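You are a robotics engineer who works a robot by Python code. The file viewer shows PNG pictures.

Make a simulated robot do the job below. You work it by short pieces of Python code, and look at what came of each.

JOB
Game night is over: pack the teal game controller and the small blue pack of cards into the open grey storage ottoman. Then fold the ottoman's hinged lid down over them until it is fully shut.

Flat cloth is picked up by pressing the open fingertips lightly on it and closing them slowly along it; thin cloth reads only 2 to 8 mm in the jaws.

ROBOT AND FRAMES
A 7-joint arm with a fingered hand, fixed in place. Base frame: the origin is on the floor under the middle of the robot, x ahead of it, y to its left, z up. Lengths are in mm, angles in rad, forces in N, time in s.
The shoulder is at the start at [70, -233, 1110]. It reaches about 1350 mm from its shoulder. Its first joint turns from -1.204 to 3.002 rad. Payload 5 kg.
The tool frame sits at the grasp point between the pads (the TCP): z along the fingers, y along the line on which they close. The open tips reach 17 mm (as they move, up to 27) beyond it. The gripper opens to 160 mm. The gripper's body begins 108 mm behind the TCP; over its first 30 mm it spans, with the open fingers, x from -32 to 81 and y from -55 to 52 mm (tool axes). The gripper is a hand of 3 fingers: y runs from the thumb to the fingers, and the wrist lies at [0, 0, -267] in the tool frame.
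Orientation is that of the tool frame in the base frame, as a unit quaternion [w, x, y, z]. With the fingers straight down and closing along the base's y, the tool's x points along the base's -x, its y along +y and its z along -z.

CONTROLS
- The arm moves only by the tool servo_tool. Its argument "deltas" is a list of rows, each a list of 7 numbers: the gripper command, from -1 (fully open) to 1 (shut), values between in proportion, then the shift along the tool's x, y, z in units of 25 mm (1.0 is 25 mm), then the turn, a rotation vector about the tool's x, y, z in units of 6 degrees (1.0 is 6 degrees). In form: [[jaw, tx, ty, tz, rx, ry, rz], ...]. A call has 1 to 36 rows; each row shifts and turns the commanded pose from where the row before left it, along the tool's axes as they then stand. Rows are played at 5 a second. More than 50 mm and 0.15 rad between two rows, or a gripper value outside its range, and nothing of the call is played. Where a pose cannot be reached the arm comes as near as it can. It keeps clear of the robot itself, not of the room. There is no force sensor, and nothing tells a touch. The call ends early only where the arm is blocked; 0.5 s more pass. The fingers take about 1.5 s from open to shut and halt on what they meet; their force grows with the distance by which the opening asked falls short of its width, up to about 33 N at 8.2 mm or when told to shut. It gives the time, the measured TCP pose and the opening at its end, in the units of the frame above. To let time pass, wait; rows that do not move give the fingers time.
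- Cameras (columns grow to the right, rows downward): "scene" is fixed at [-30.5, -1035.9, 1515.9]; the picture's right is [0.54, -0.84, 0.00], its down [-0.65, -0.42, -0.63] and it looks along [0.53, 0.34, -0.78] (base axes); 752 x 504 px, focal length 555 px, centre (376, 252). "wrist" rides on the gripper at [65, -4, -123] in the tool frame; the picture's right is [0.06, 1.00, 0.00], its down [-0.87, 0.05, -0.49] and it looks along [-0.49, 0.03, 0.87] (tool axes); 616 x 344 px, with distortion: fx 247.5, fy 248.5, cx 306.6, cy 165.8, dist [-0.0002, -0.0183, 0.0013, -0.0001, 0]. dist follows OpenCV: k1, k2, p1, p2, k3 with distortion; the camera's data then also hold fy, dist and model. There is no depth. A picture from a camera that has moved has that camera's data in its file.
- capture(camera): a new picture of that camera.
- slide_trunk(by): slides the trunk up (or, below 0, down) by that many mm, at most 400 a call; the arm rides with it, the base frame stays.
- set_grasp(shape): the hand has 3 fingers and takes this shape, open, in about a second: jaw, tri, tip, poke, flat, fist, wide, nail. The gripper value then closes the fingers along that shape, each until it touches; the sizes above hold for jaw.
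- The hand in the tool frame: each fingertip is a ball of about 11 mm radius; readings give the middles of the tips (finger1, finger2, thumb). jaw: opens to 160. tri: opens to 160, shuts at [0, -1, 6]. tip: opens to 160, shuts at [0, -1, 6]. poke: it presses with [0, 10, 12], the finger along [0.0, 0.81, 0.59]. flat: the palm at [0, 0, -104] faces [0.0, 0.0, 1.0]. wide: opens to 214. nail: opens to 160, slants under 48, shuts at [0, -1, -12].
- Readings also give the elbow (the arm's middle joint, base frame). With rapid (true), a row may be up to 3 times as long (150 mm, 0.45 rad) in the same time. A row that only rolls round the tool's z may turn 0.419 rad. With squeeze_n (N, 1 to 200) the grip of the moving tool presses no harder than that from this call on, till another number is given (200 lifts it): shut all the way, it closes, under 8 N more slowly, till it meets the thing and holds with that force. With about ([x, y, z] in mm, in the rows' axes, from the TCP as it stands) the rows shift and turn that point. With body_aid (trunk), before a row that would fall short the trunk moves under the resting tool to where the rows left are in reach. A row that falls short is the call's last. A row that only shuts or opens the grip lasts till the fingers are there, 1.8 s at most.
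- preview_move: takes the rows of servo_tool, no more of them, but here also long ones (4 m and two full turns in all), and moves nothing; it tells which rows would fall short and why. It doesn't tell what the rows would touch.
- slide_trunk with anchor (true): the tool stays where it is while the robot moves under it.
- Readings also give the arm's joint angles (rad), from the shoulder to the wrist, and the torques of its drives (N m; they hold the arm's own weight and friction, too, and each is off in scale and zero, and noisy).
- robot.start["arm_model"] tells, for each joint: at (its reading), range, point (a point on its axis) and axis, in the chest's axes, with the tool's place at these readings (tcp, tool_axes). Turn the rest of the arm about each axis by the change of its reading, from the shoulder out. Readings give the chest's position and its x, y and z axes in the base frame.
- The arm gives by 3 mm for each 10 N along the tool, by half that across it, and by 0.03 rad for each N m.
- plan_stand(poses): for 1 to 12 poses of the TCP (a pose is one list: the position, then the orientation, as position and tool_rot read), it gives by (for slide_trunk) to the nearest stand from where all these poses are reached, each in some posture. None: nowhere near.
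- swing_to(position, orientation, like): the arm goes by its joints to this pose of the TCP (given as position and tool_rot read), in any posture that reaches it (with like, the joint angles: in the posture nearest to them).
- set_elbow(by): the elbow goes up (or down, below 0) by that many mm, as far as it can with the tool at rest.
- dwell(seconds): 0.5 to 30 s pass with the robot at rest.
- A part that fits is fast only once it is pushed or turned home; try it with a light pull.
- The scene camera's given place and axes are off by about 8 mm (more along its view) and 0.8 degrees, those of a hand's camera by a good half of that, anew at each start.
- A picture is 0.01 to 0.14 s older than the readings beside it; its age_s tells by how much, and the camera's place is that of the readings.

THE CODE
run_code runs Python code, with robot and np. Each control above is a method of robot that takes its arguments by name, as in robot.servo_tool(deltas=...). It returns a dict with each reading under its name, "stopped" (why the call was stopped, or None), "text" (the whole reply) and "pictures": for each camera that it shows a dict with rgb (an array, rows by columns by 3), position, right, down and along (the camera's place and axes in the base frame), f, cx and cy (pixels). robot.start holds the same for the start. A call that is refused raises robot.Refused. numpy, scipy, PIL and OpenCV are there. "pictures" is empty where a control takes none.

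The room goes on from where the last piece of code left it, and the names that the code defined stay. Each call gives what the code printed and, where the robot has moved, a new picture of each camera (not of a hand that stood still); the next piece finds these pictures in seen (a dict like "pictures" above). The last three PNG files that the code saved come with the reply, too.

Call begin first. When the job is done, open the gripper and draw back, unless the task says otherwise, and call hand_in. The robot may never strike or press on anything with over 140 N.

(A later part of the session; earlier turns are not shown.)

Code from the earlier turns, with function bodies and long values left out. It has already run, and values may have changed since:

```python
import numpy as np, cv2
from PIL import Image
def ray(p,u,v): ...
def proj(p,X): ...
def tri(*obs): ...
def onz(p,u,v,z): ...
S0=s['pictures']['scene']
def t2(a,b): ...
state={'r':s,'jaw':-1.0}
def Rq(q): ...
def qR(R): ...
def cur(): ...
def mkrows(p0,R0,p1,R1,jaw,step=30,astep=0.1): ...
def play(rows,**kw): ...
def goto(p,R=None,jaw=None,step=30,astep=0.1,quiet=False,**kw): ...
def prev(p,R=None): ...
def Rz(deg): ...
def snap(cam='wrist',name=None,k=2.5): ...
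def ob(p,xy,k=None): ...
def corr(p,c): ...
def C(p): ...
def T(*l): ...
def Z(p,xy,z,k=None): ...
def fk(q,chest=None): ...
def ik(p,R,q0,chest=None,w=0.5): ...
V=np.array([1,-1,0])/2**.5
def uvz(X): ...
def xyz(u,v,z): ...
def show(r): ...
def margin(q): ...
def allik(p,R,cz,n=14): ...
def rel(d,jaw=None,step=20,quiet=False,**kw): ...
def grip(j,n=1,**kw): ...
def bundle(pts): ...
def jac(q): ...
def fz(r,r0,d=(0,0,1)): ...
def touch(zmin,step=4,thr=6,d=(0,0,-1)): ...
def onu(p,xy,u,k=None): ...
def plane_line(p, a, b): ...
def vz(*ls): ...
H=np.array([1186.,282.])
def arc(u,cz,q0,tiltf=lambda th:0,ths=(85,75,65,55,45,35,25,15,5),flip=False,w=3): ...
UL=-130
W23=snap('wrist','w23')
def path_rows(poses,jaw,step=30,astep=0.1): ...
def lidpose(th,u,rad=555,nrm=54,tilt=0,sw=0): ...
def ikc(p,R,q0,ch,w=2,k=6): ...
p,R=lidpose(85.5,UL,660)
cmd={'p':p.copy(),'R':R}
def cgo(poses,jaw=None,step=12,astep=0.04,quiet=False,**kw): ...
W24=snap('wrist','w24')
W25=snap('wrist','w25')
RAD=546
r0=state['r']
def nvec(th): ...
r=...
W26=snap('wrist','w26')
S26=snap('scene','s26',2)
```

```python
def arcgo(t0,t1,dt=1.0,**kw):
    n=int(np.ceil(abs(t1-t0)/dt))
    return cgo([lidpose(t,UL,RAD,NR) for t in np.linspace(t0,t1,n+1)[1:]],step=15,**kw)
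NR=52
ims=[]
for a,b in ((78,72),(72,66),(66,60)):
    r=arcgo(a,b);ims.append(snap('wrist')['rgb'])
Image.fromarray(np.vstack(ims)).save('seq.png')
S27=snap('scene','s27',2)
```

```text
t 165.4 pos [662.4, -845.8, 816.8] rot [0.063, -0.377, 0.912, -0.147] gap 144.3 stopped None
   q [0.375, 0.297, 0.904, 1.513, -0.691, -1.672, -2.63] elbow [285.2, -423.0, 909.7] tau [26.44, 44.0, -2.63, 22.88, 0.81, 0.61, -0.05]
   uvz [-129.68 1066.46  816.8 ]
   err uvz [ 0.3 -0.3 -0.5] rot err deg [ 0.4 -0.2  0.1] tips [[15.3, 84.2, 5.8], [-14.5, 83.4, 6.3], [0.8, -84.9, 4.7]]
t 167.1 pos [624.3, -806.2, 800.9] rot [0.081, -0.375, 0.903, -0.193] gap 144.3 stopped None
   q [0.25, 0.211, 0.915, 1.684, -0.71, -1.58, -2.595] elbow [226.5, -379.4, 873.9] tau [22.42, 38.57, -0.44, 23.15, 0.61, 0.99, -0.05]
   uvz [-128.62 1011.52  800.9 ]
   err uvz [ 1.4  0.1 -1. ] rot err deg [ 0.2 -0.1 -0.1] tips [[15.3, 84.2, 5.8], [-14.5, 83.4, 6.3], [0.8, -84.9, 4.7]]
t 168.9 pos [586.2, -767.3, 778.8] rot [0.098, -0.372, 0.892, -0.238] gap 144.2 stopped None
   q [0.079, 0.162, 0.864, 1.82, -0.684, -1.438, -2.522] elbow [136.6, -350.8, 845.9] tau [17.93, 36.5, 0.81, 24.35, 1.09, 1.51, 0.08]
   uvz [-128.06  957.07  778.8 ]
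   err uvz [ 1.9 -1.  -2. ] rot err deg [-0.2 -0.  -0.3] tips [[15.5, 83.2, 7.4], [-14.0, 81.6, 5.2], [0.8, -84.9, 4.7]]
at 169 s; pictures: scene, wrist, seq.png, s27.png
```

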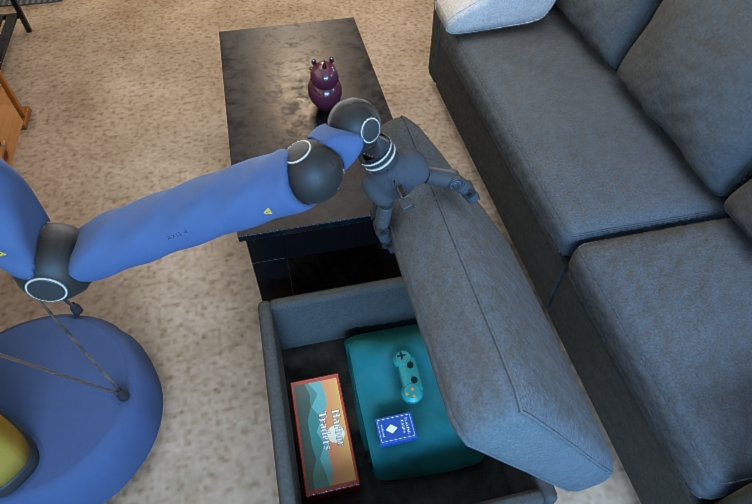

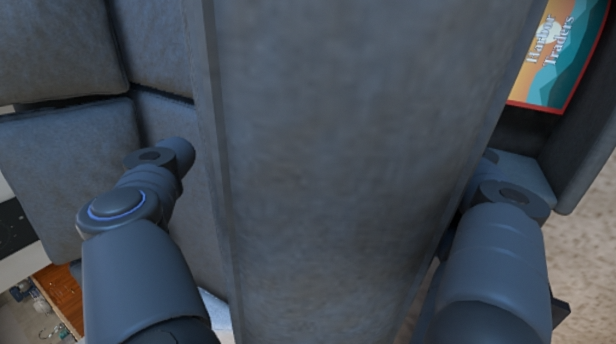

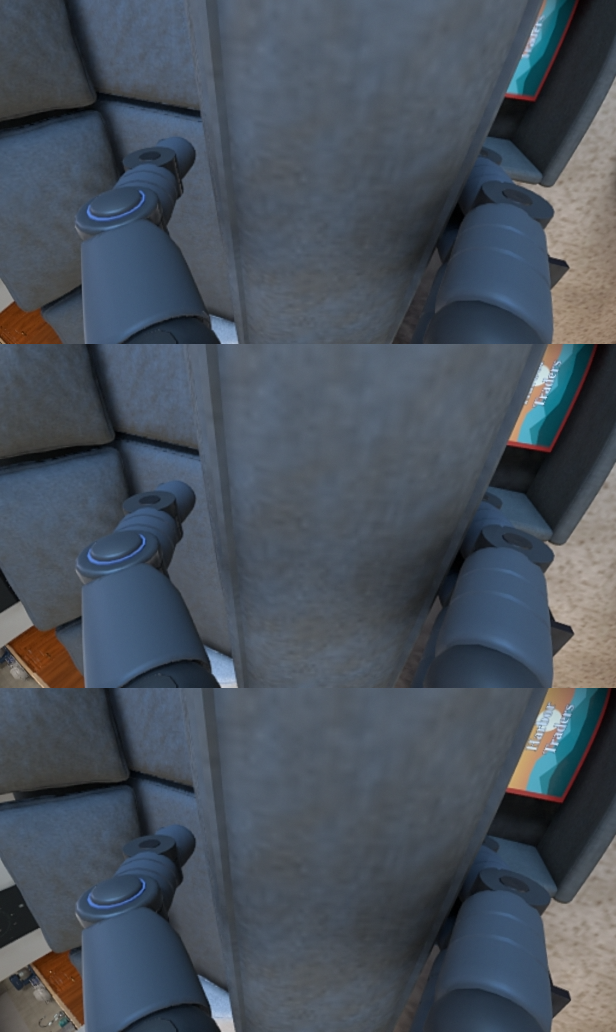

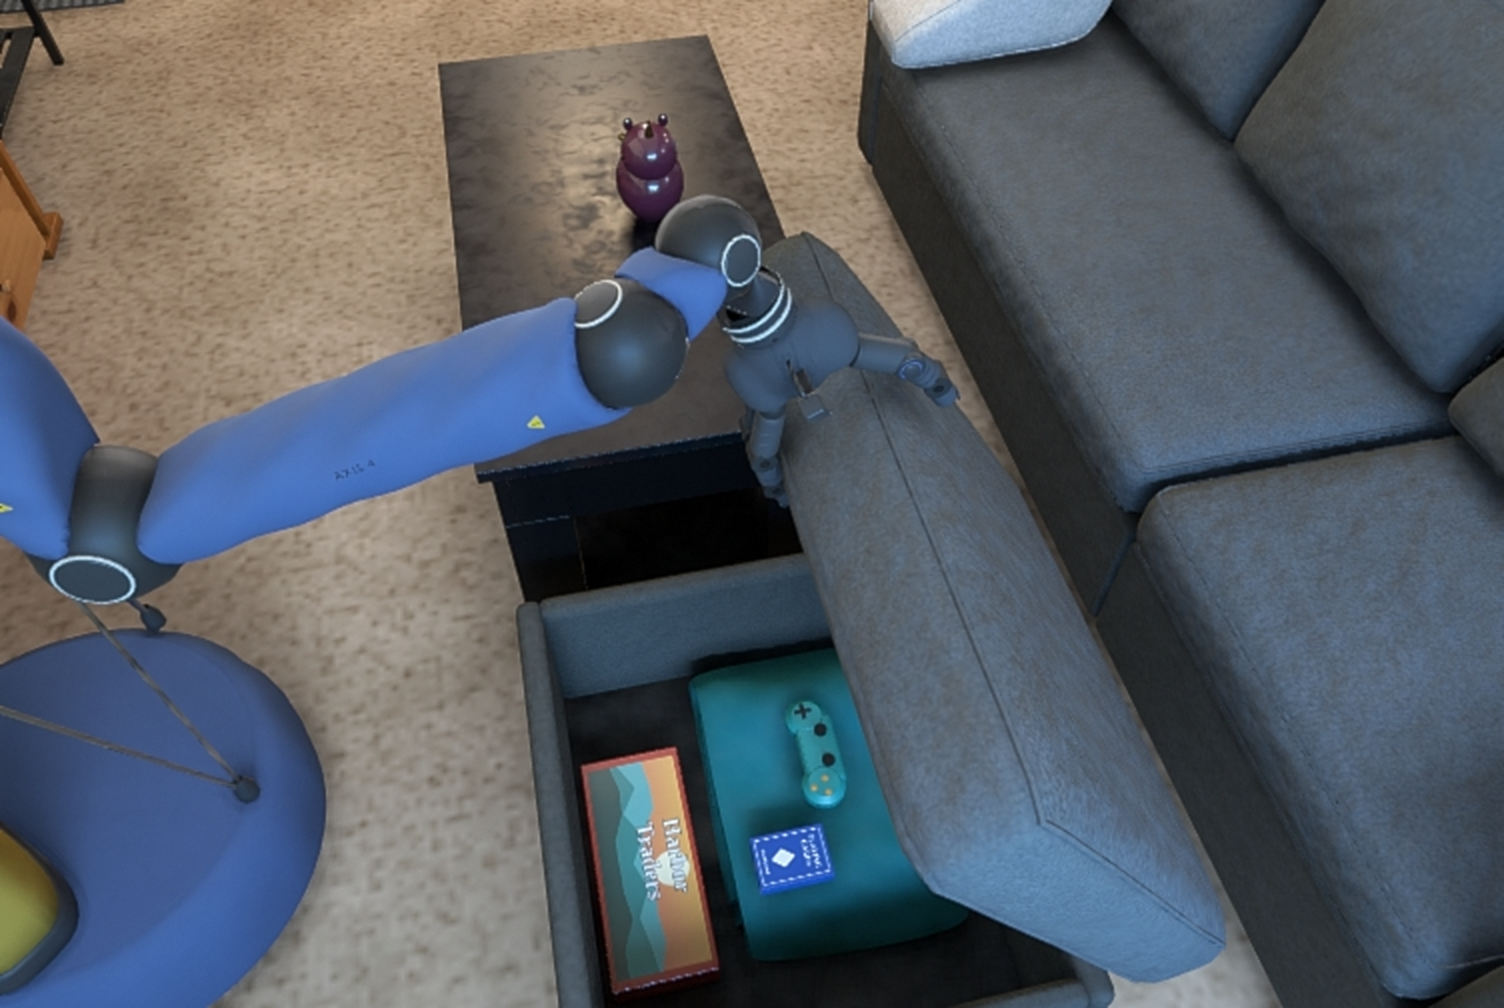

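```python
def lid_in_tool(rgbp):
    pass
A0=np.array([onu(S0,(1320,745),-523)[1:],onu(S0,(1447,712),-523)[1:]])
A1=np.array([onu(S0,(1223,770),-523)[1:],onu(S0,(1358,745),-523)[1:]])
A2=np.array([onu(S0,(935,890),-523)[1:],onu(S0,(1040,822),-523)[1:]])
for A in (A0,A1,A2): print(A.ravel(),np.linalg.norm(A-H,axis=1),np.degrees(np.arctan2(*(A[1]-A[0]))))
# lid silhouettes in the tool frame
def sil(p,pose,xl,xr,row,k,thick=124):
    p0,R0=pose;o,dl=ray(C(p),*ob(p,(xl,row),k)[1:]);o,dr=ray(C(p),*ob(p,(xr,row),k)[1:])
    o=R0.inv().apply(o-p0);dl=R0.inv().apply(dl);dr=R0.inv().apply(dr)
    sl,sr=dl[1]/dl[2],dr[1]/dr[2];dz=thick/(sr-sl)
    return np.array([o[1]+sl*dz,o[1]+sr*dz,o[2]+dz])
Wn=snap('wrist','wn')
print('85',sil(W25,lidpose(85.5,UL,552),455,1235,10,2.5))
print('78',sil(W26,lidpose(78,UL,546,52),348,1170,10,2.5))
print('60',sil(Wn,cur(),180,545,4,1))
```

```text
[1149.34  863.08 1236.11  873.25] [582.23 593.37] 83.31318479875773
[1083.62  855.75 1183.66  848.51] [582.81 566.51] 94.13818843234782
[904.88 744.95 963.26 833.48] [541.62 594.76] 33.40393775679592
85 [-58.65  65.35 -15.79]
78 [-70.32  53.68 -22.33]
60 [-49.99  74.01 -34.96]
at 169 s; pictures: wn.png
```

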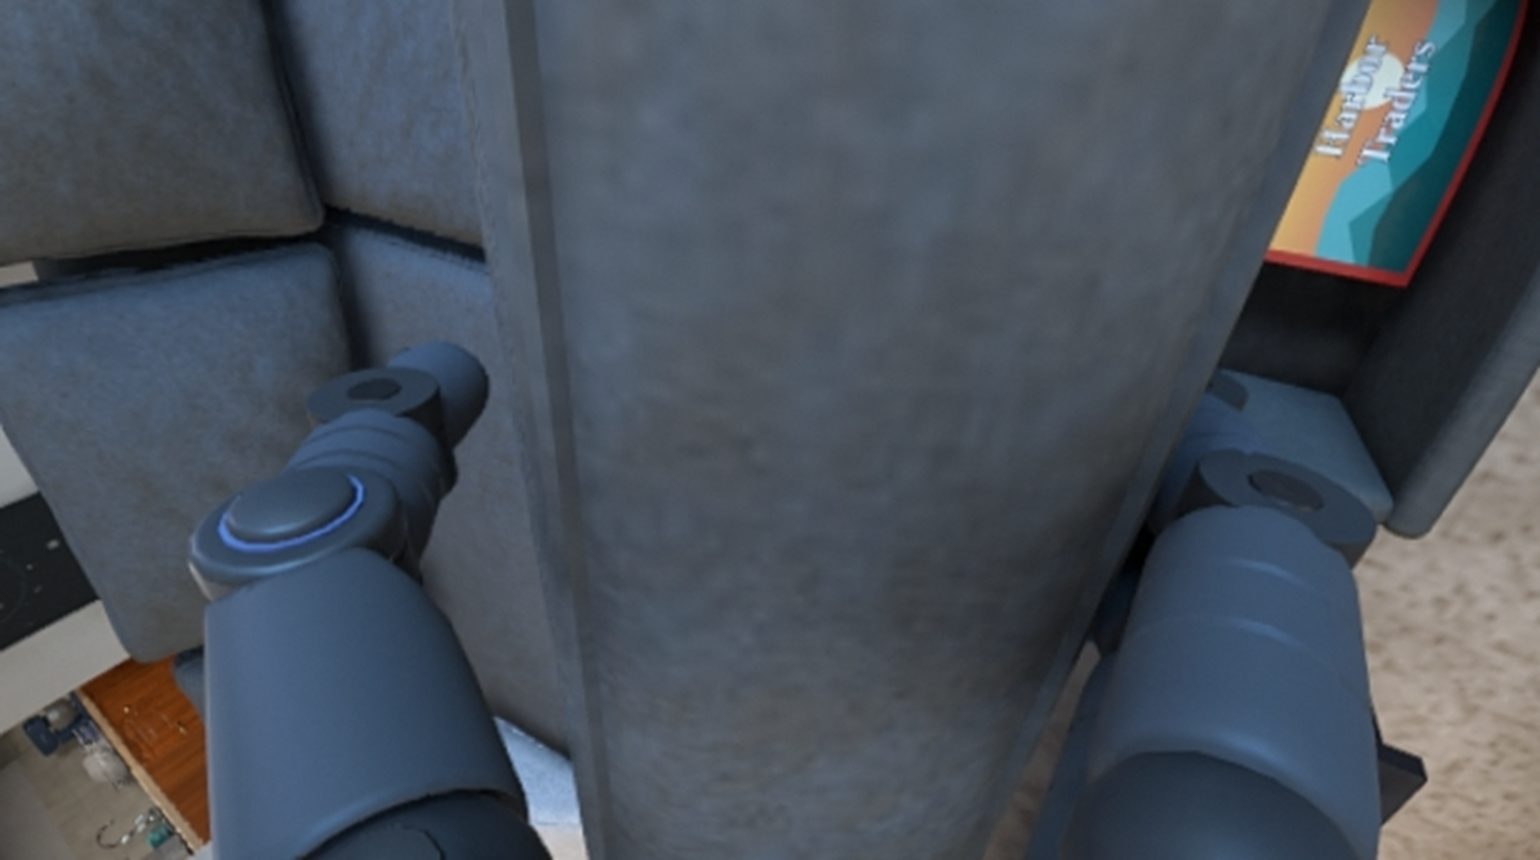

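```python
print('85',*vz((W25,(497,10),(572,700)),(W24,(574,10),(626,700)),(W23,(655,10),(662,450))))
print('78',*vz((W26,(374,10),(497,640)),(S26,(1160,372),(1340,705))))
print('60',*vz((Wn,(520,10),(590,700)),(S27,(875,402),(1035,810))))
r=cgo([lidpose(t,UL,RAD+(60-t)*0.5,NR) for t in np.linspace(60,45,16)[1:]],step=15)
W28=snap('wrist','w28');S28=snap('scene','s28',2)
```

```text
85 [1238.41  877.43] [1.2, 1.0, 0.6, 0.6, 0.2, 0.3]
78 [1195.2   851.54] [1.6, 0.3, 9.6, 7.6]
60 [961.01 842.16] [0.2, 0.2, 1.0, 1.0]
t 172.5 pos [498.2, -680.2, 706.5] rot [0.152, -0.351, 0.851, -0.36] gap 144.8 stopped None
   q [-0.456, 0.257, 0.405, 1.99, 0.103, -0.955, -2.594] elbow [-135.8, -389.8, 893.5] tau [2.77, 33.87, 15.59, 33.17, 2.04, 1.74, -0.02]
   uvz [-128.69  833.25  706.5 ]
   err uvz [ 1.3  1.9 -3.7] rot err deg [ 1.  -0.2  0.3] tips [[15.5, 82.9, 5.7], [-15.6, 82.5, 6.5], [0.8, -84.9, 4.7]]
at 172 s; pictures: scene, wrist, w28.png, s28.png
```

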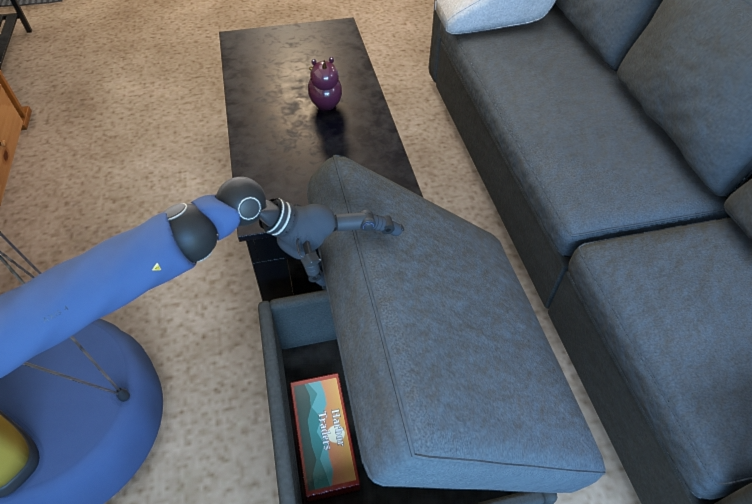

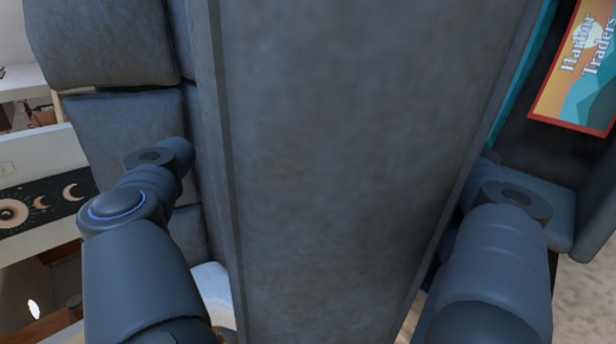

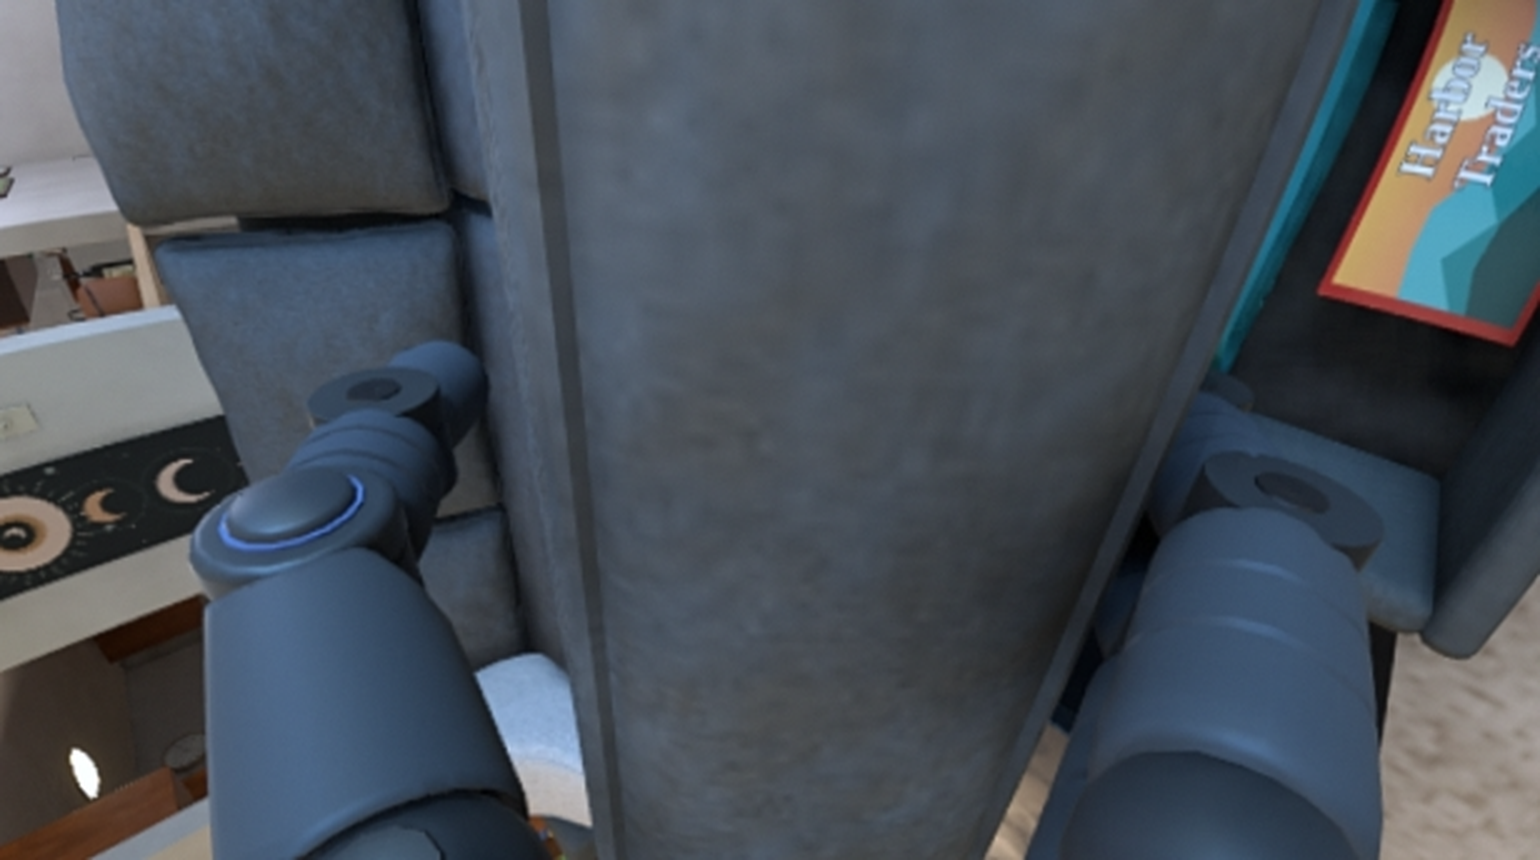

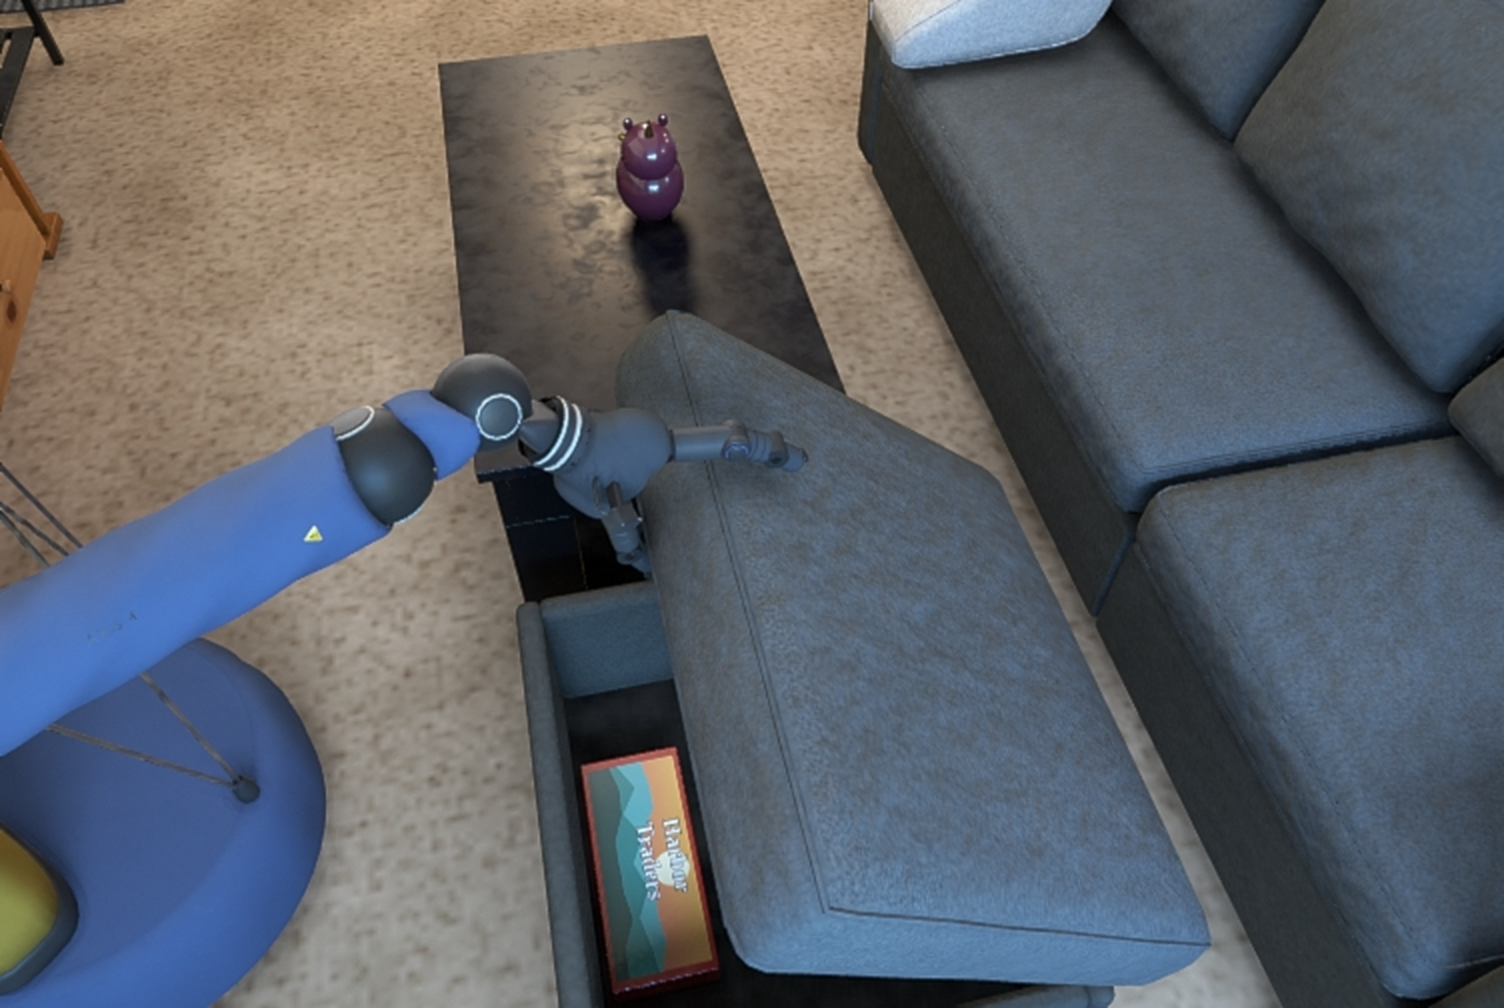

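```python
print('45',*vz((W28,(534,10),(602,700)),(S28,(715,500),(822,890))))
r=cgo([lidpose(t,UL,RAD+(60-t)*0.45,NR) for t in np.linspace(45,30,16)[1:]],step=15)
print(r['chest position'])
W29=snap('wrist','w29');S29=snap('scene','s29',2)
```

```text
45 [822.65 762.9 ] [0.4, 0.4, 2.4, 2.4]
t 176.0 pos [426.3, -607.3, 599.8] rot [0.192, -0.332, 0.794, -0.472] gap 144.3 stopped None
   q [-0.567, 0.098, 0.22, 1.819, 0.473, -0.353, -2.794] elbow [-197.3, -295.4, 901.0] tau [-4.63, 16.62, 6.37, 36.11, 1.49, 2.78, 0.16]
   uvz [-127.99  730.87  599.8 ]
   err uvz [ 2.   3.4 -7. ] rot err deg [ 1.3  0.2 -0.5] tips [[15.5, 82.9, 5.7], [-15.6, 82.5, 6.5], [0.1, -83.5, 5.1]]
[0.1, -5.7, 1392.0]
at 176 s; pictures: scene, wrist, w29.png, s29.png
```

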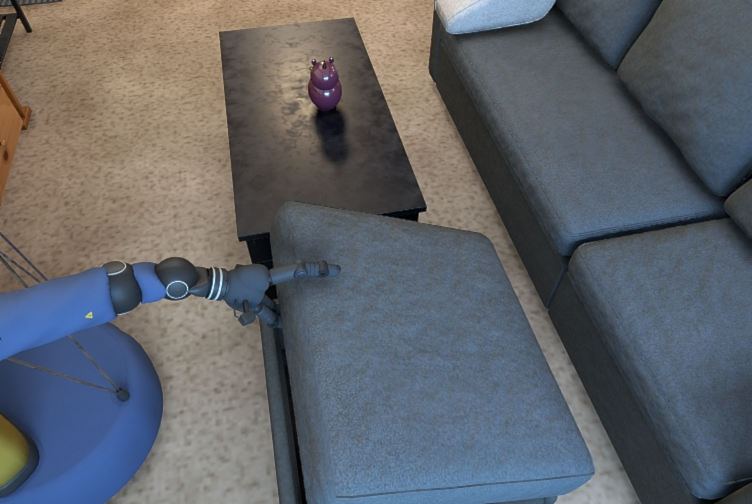

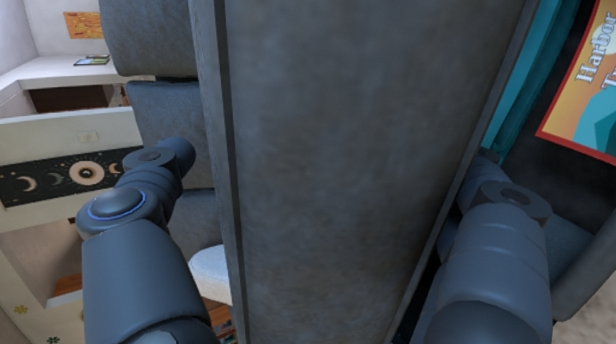

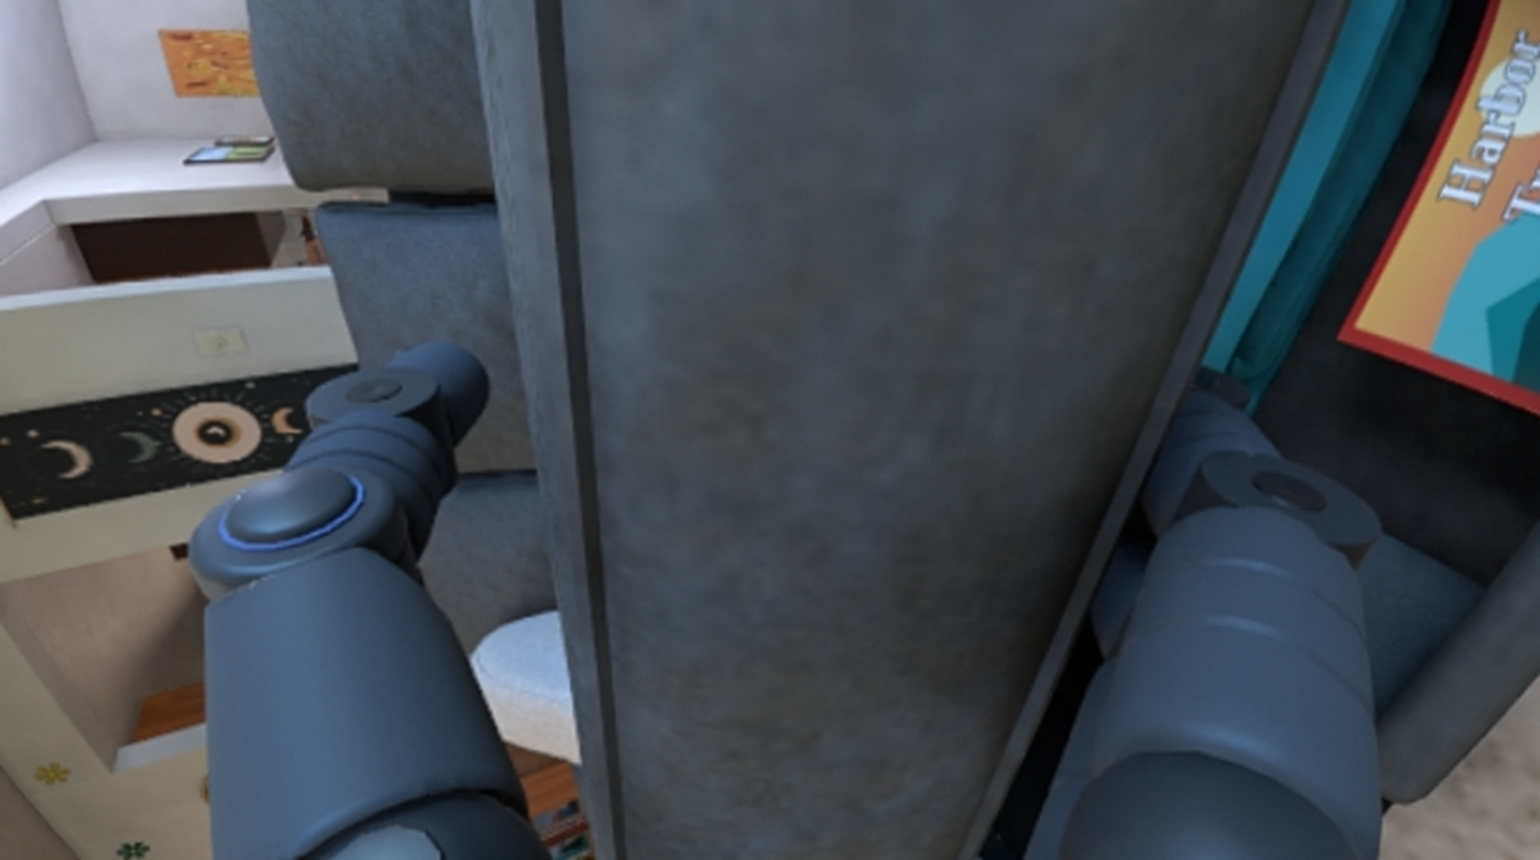

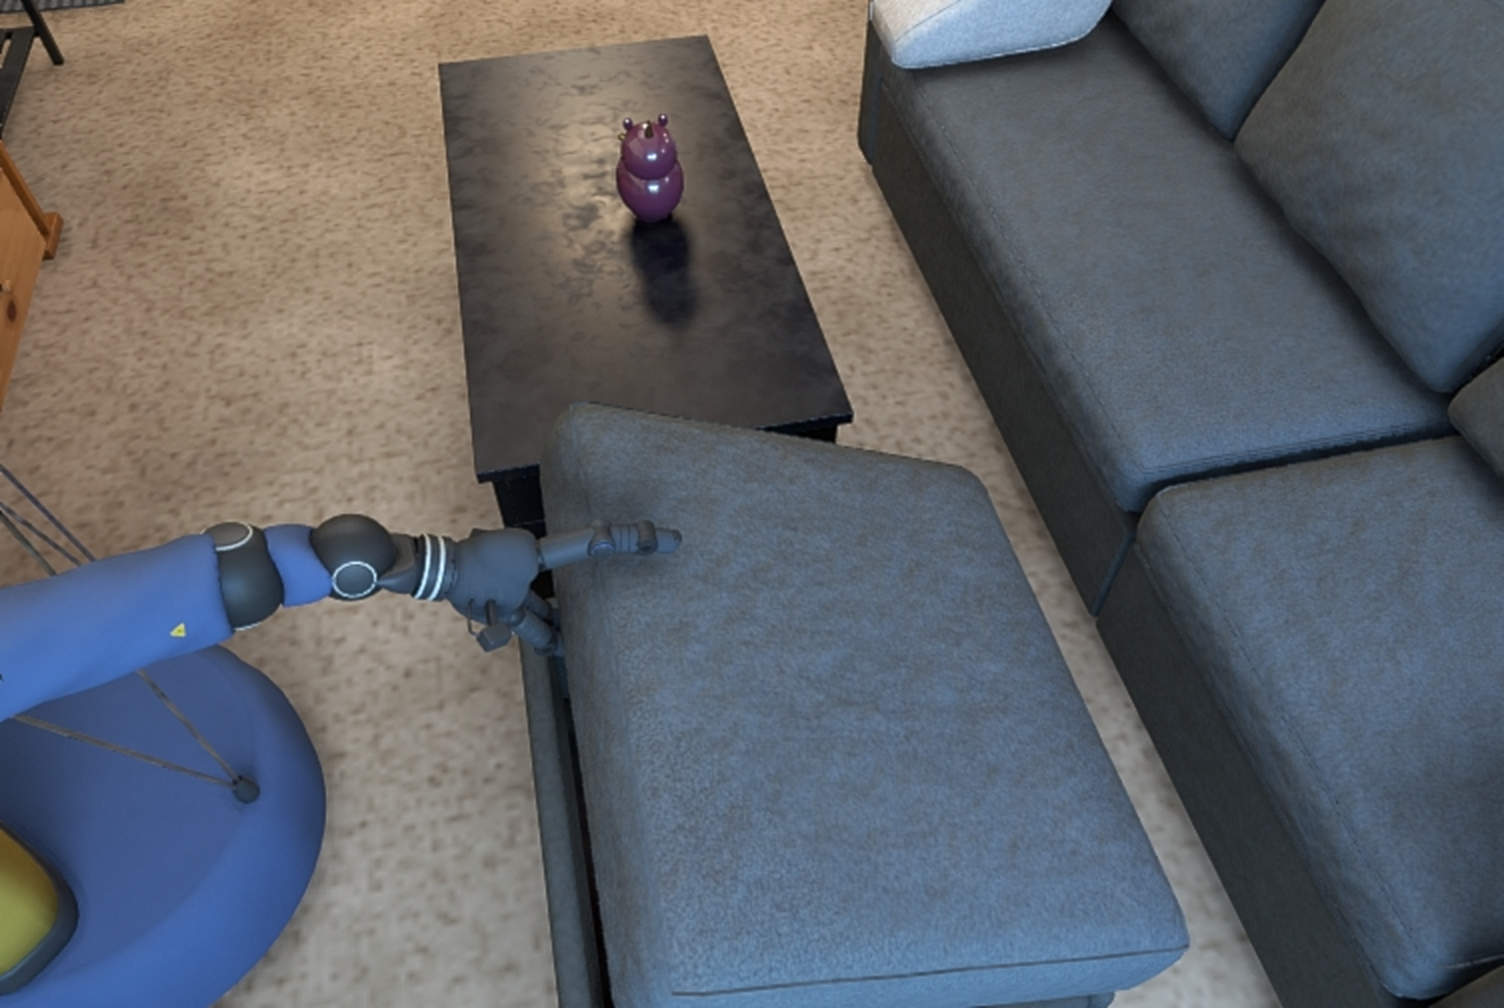

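```python
r=robot.slide_trunk(by=-80,anchor=True);state['r']=r;show(r);print(r['chest position'])
print('err',uvz(cur()[0]-cmd['p']))
poses=[lidpose(t,UL,558,NR) for t in np.linspace(30,3,10)[1:]]+[lidpose(3,UL,700,NR)]
print(robot.preview_move(deltas=path_rows(poses,-0.8,45,0.14))['text'])
```

```text
t 177.8 pos [426.1, -607.0, 600.3] rot [0.194, -0.331, 0.794, -0.471] gap 143.8 stopped None
   q [-0.611, 0.103, 0.244, 1.997, 0.478, -0.483, -2.841] elbow [-218.7, -299.6, 833.1] tau [-4.86, 17.35, 8.7, 37.29, 1.5, 2.96, 0.08]
   uvz [-127.92  730.51  600.3 ]
[0.7, -5.7, 1311.4]
err [ 2.08  3.05 -6.48]
every row is in reach
fingertips at the last pose, as now bent (base frame): [[244.0, -444.0, 292.0], [265.0, -423.0, 293.0], [261.0, -442.0, 460.0]]
at 178 s; pictures: scene, wrist
```

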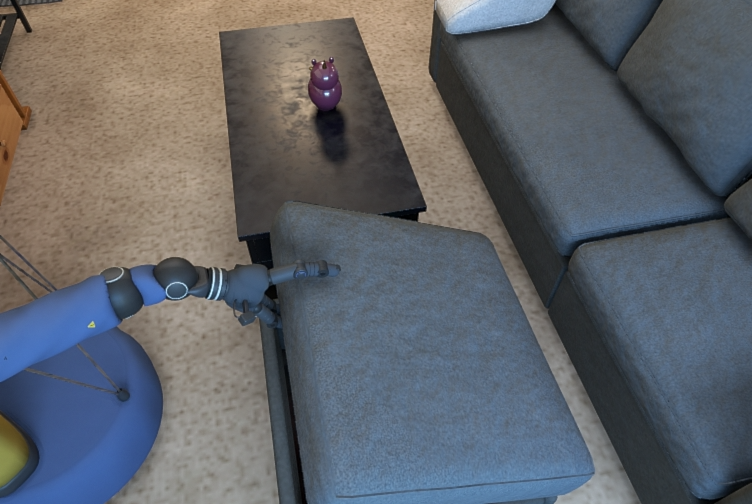

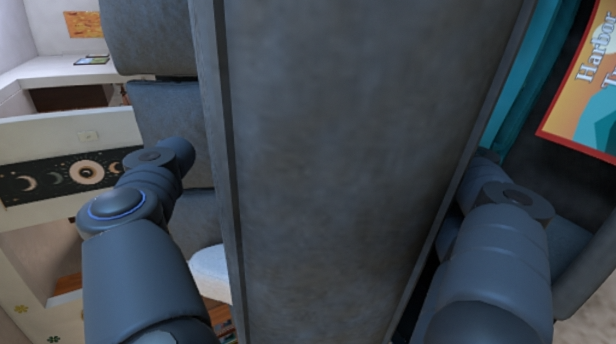

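```python
RAD=558
r=arcgo(30,22)
r=arcgo(22,14)
W30=snap('wrist','w30');S30=snap('scene','s30',2)
```

```text
t 179.9 pos [399.1, -578.8, 533.2] rot [0.217, -0.316, 0.76, -0.526] gap 144.3 stopped None
   q [-0.616, 0.045, 0.182, 1.813, 0.553, -0.14, -2.813] elbow [-223.5, -267.5, 831.2] tau [-7.93, 13.55, 6.97, 35.13, 1.68, 3.02, 0.29]
   uvz [-127.07  691.48  533.2 ]
   err uvz [ 2.9  3.4 -6. ] rot err deg [ 1.3  0.  -0.2] tips [[15.5, 82.9, 5.7], [-14.7, 82.9, 5.9], [-0.1, -85.4, 5.0]]
t 181.9 pos [377.9, -557.7, 460.4] rot [0.238, -0.303, 0.721, -0.576] gap 144.4 stopped None
   q [-0.559, 0.002, 0.159, 1.564, 0.614, 0.185, -2.754] elbow [-196.1, -241.8, 818.3] tau [-3.6, 10.51, 2.38, 34.33, 1.67, 3.76, 0.34]
   uvz [-127.14  661.57  460.4 ]
   err uvz [ 2.9  4.4 -7. ] rot err deg [ 1.1 -0.2 -0.4] tips [[15.5, 82.9, 5.7], [-14.7, 82.9, 5.9], [-0.1, -85.4, 5.0]]
at 182 s; pictures: scene, wrist, w30.png, s30.png
```

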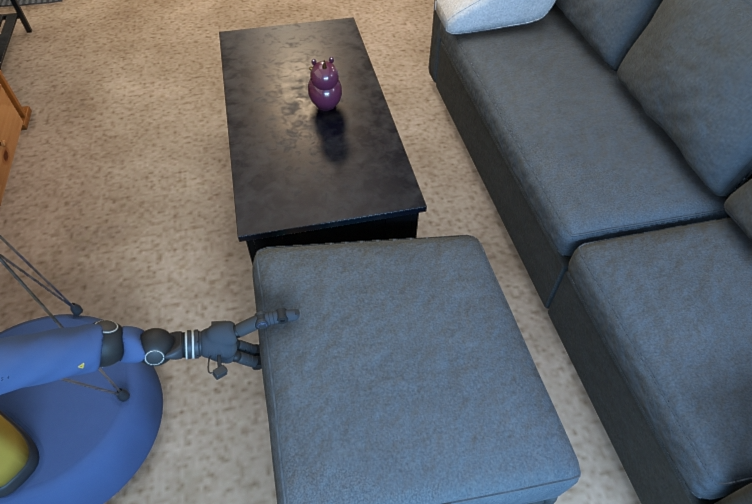

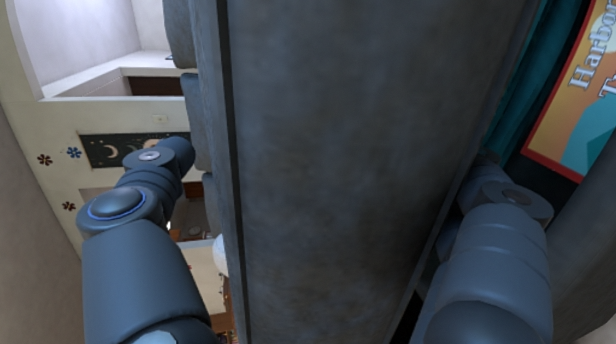

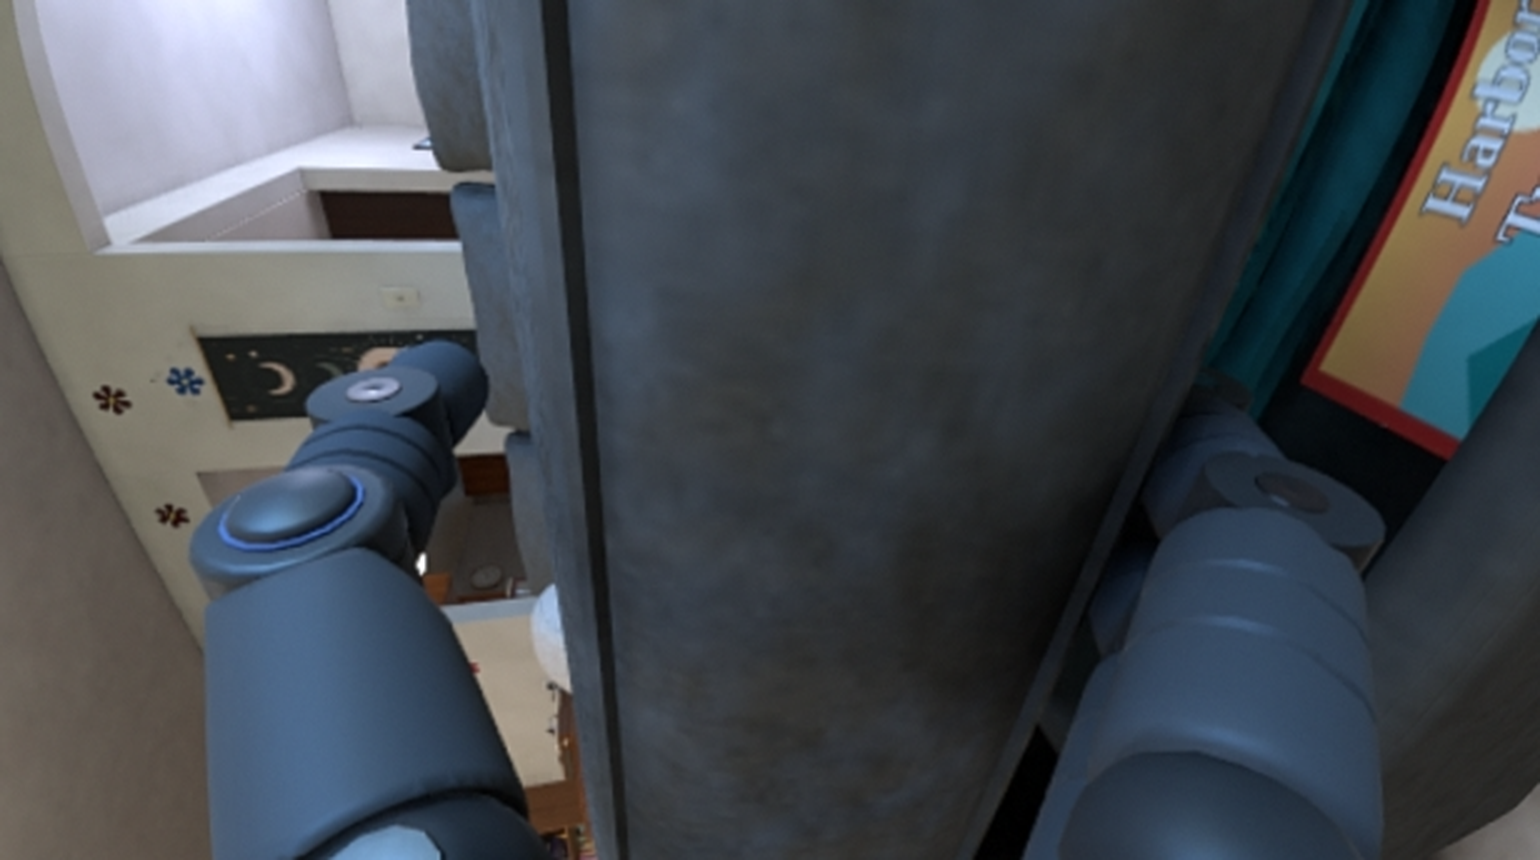

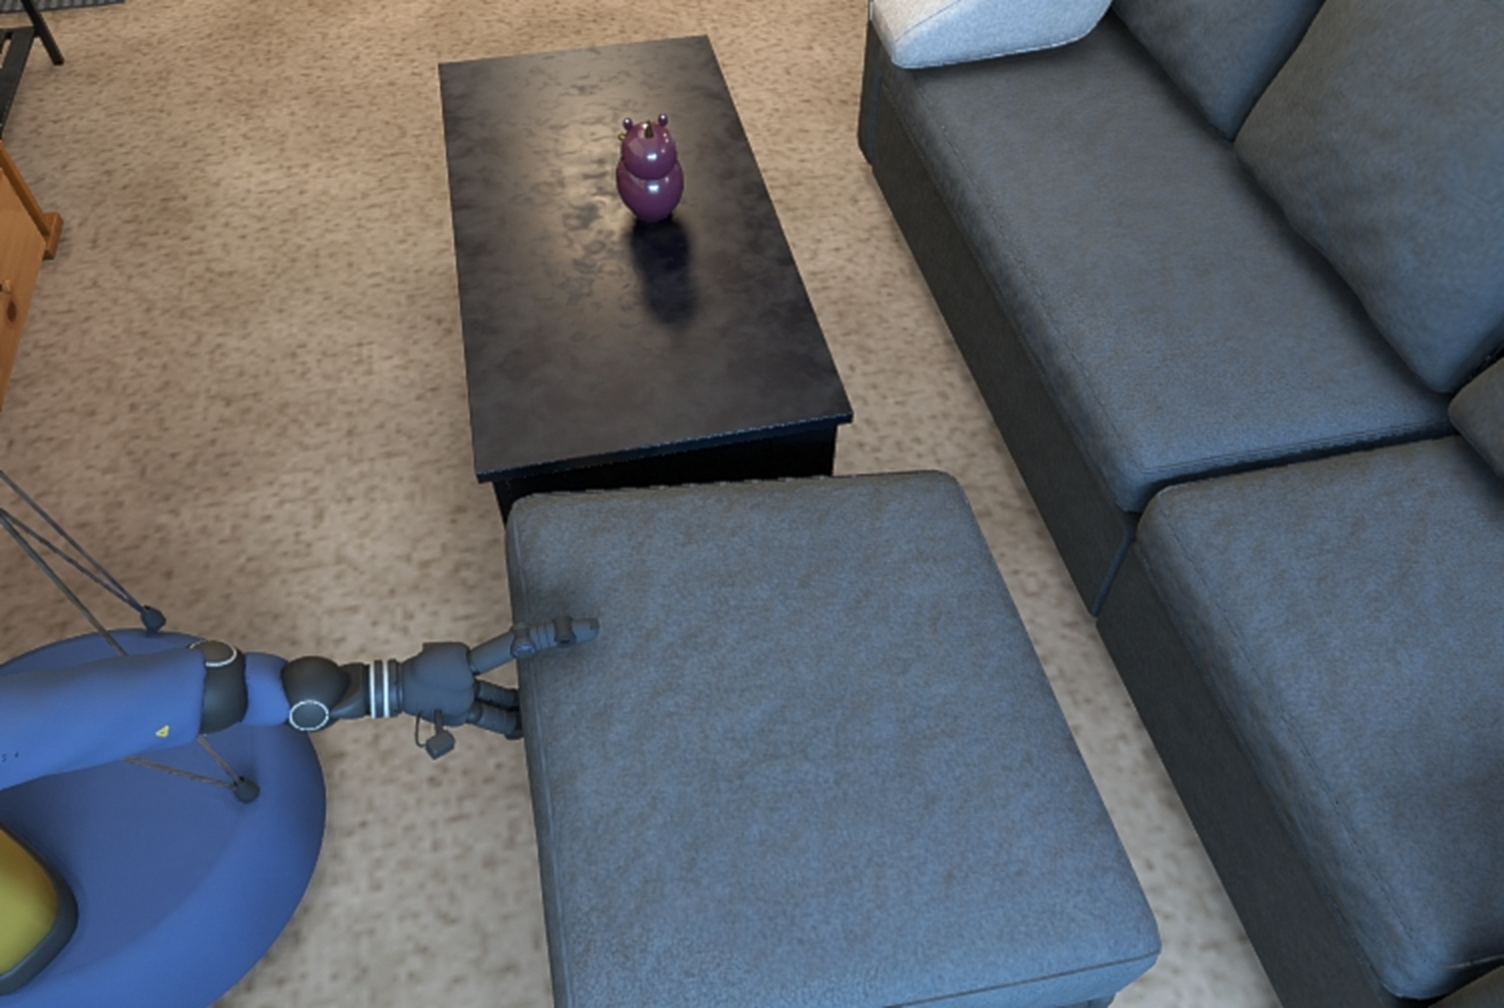

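```python
def tipsw():
    p0,R0=cur();return np.array([uvz(x) for x in p0+R0.apply(np.array(state['r']['fingertips']))])
r=arcgo(14,9,dt=0.7);print(tipsw()[0])
th=9
while th>4:
    r=arcgo(th,th-0.5,quiet=True);th-=0.5
    e=cur()[0][2]-cmd['p'][2];print(th,'tip',tipsw()[0],'sag %.1f'%e,r['joint torques'])
    if e>-3.5 or r['joint torques'][5]<2.2: print('contact');break
W31=snap('wrist','w31');S31=snap('scene','s31',2)
```

```text
t 184.0 pos [370.7, -548.7, 414.4] rot [0.248, -0.291, 0.696, -0.608] gap 144.6 stopped None
   q [-0.485, 0.0, 0.127, 1.349, 0.716, 0.379, -2.656] elbow [-156.4, -240.1, 797.0] tau [-6.51, 6.4, 1.98, 27.76, 2.65, 3.21, 0.22]
   uvz [-125.87  650.11  414.4 ]
   err uvz [ 4.1  7.1 -6.3] rot err deg [ 1.1  0.1 -0.5] tips [[15.5, 82.9, 5.7], [-14.7, 82.9, 5.9], [-0.1, -85.4, 5.0]]
[-142.08  644.31  331.64]
   err uvz [ 3.4  6.1 -5.8] rot err deg [ 1.   0.  -0.4] tips [[15.5, 82.9, 5.7], [-14.7, 82.9, 5.9], [-0.1, -85.4, 5.0]]
8.5 tip [-142.75  642.82  327.28] sag -5.8 [-4.3, 4.57, -0.81, 28.58, 2.03, 3.39, 0.4]
   err uvz [ 4.7  6.5 -7. ] rot err deg [ 1.1  0.1 -0.6] tips [[15.5, 82.9, 5.7], [-14.7, 82.9, 5.9], [-0.1, -85.4, 5.0]]
8.0 tip [-141.72  642.8   321.4 ] sag -7.0 [-3.68, 4.75, 0.54, 28.99, 2.17, 3.41, 0.49]
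   err uvz [ 3.6  7.1 -4.6] rot err deg [ 1.  -0.2 -0.5] tips [[15.5, 82.9, 5.7], [-15.9, 82.1, 6.0], [-0.1, -85.4, 5.0]]
7.5 tip [-142.63  642.94  318.94] sag -4.6 [-4.29, 3.53, -1.1, 26.86, 2.18, 3.49, 0.35]
   err uvz [ 2.8  6.5 -5.8] rot err deg [ 1.1  0.1 -0.4] tips [[15.5, 82.9, 5.7], [-14.9, 83.1, 6.2], [-0.1, -85.4, 5.0]]
7.0 tip [-143.26  642.15  312.86] sag -5.8 [-4.03, 3.24, -1.8, 25.95, 2.23, 3.71, 0.29]
   err uvz [ 3.2  7.6 -6.1] rot err deg [ 1.   0.1 -0.3] tips [[15.5, 82.9, 5.7], [-14.9, 82.3, 6.4], [-0.1, -85.4, 5.0]]
6.5 tip [-142.69  642.84  307.71] sag -6.1 [-4.45, 2.61, -1.99, 26.64, 2.15, 3.49, 0.61]
   err uvz [ 3.1  6.4 -7.2] rot err deg [ 1.1  0.1 -0.2] tips [[15.5, 82.9, 5.7], [-14.6, 82.8, 5.1], [-0.1, -85.4, 5.0]]
6.0 tip [-142.71  641.45  301.78] sag -7.2 [-3.74, 3.34, -1.88, 26.39, 2.55, 3.33, 0.26]
   err uvz [ 4.1  7.2 -5.1] rot err deg [ 0.9 -0.2 -0.2] tips [[15.3, 81.0, 7.0], [-14.7, 81.2, 6.6], [-0.1, -85.4, 5.0]]
5.5 tip [-141.45  643.37  300.86] sag -5.1 [-5.2, 5.33, -0.57, 20.76, 1.97, 2.3, -0.05]
   err uvz [ 2.8  6.6 -2. ] rot err deg [ 0.3 -0.2 -0.1] tips [[14.6, 78.2, 8.0], [-14.8, 78.6, 7.6], [-0.3, -84.4, 4.7]]
5.0 tip [-141.9   642.91  301.83] sag -2.0 [-7.14, 1.95, -2.62, 15.41, 0.88, 1.1, 0.3]
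contact
at 189 s; pictures: scene, wrist, w31.png, s31.png
```

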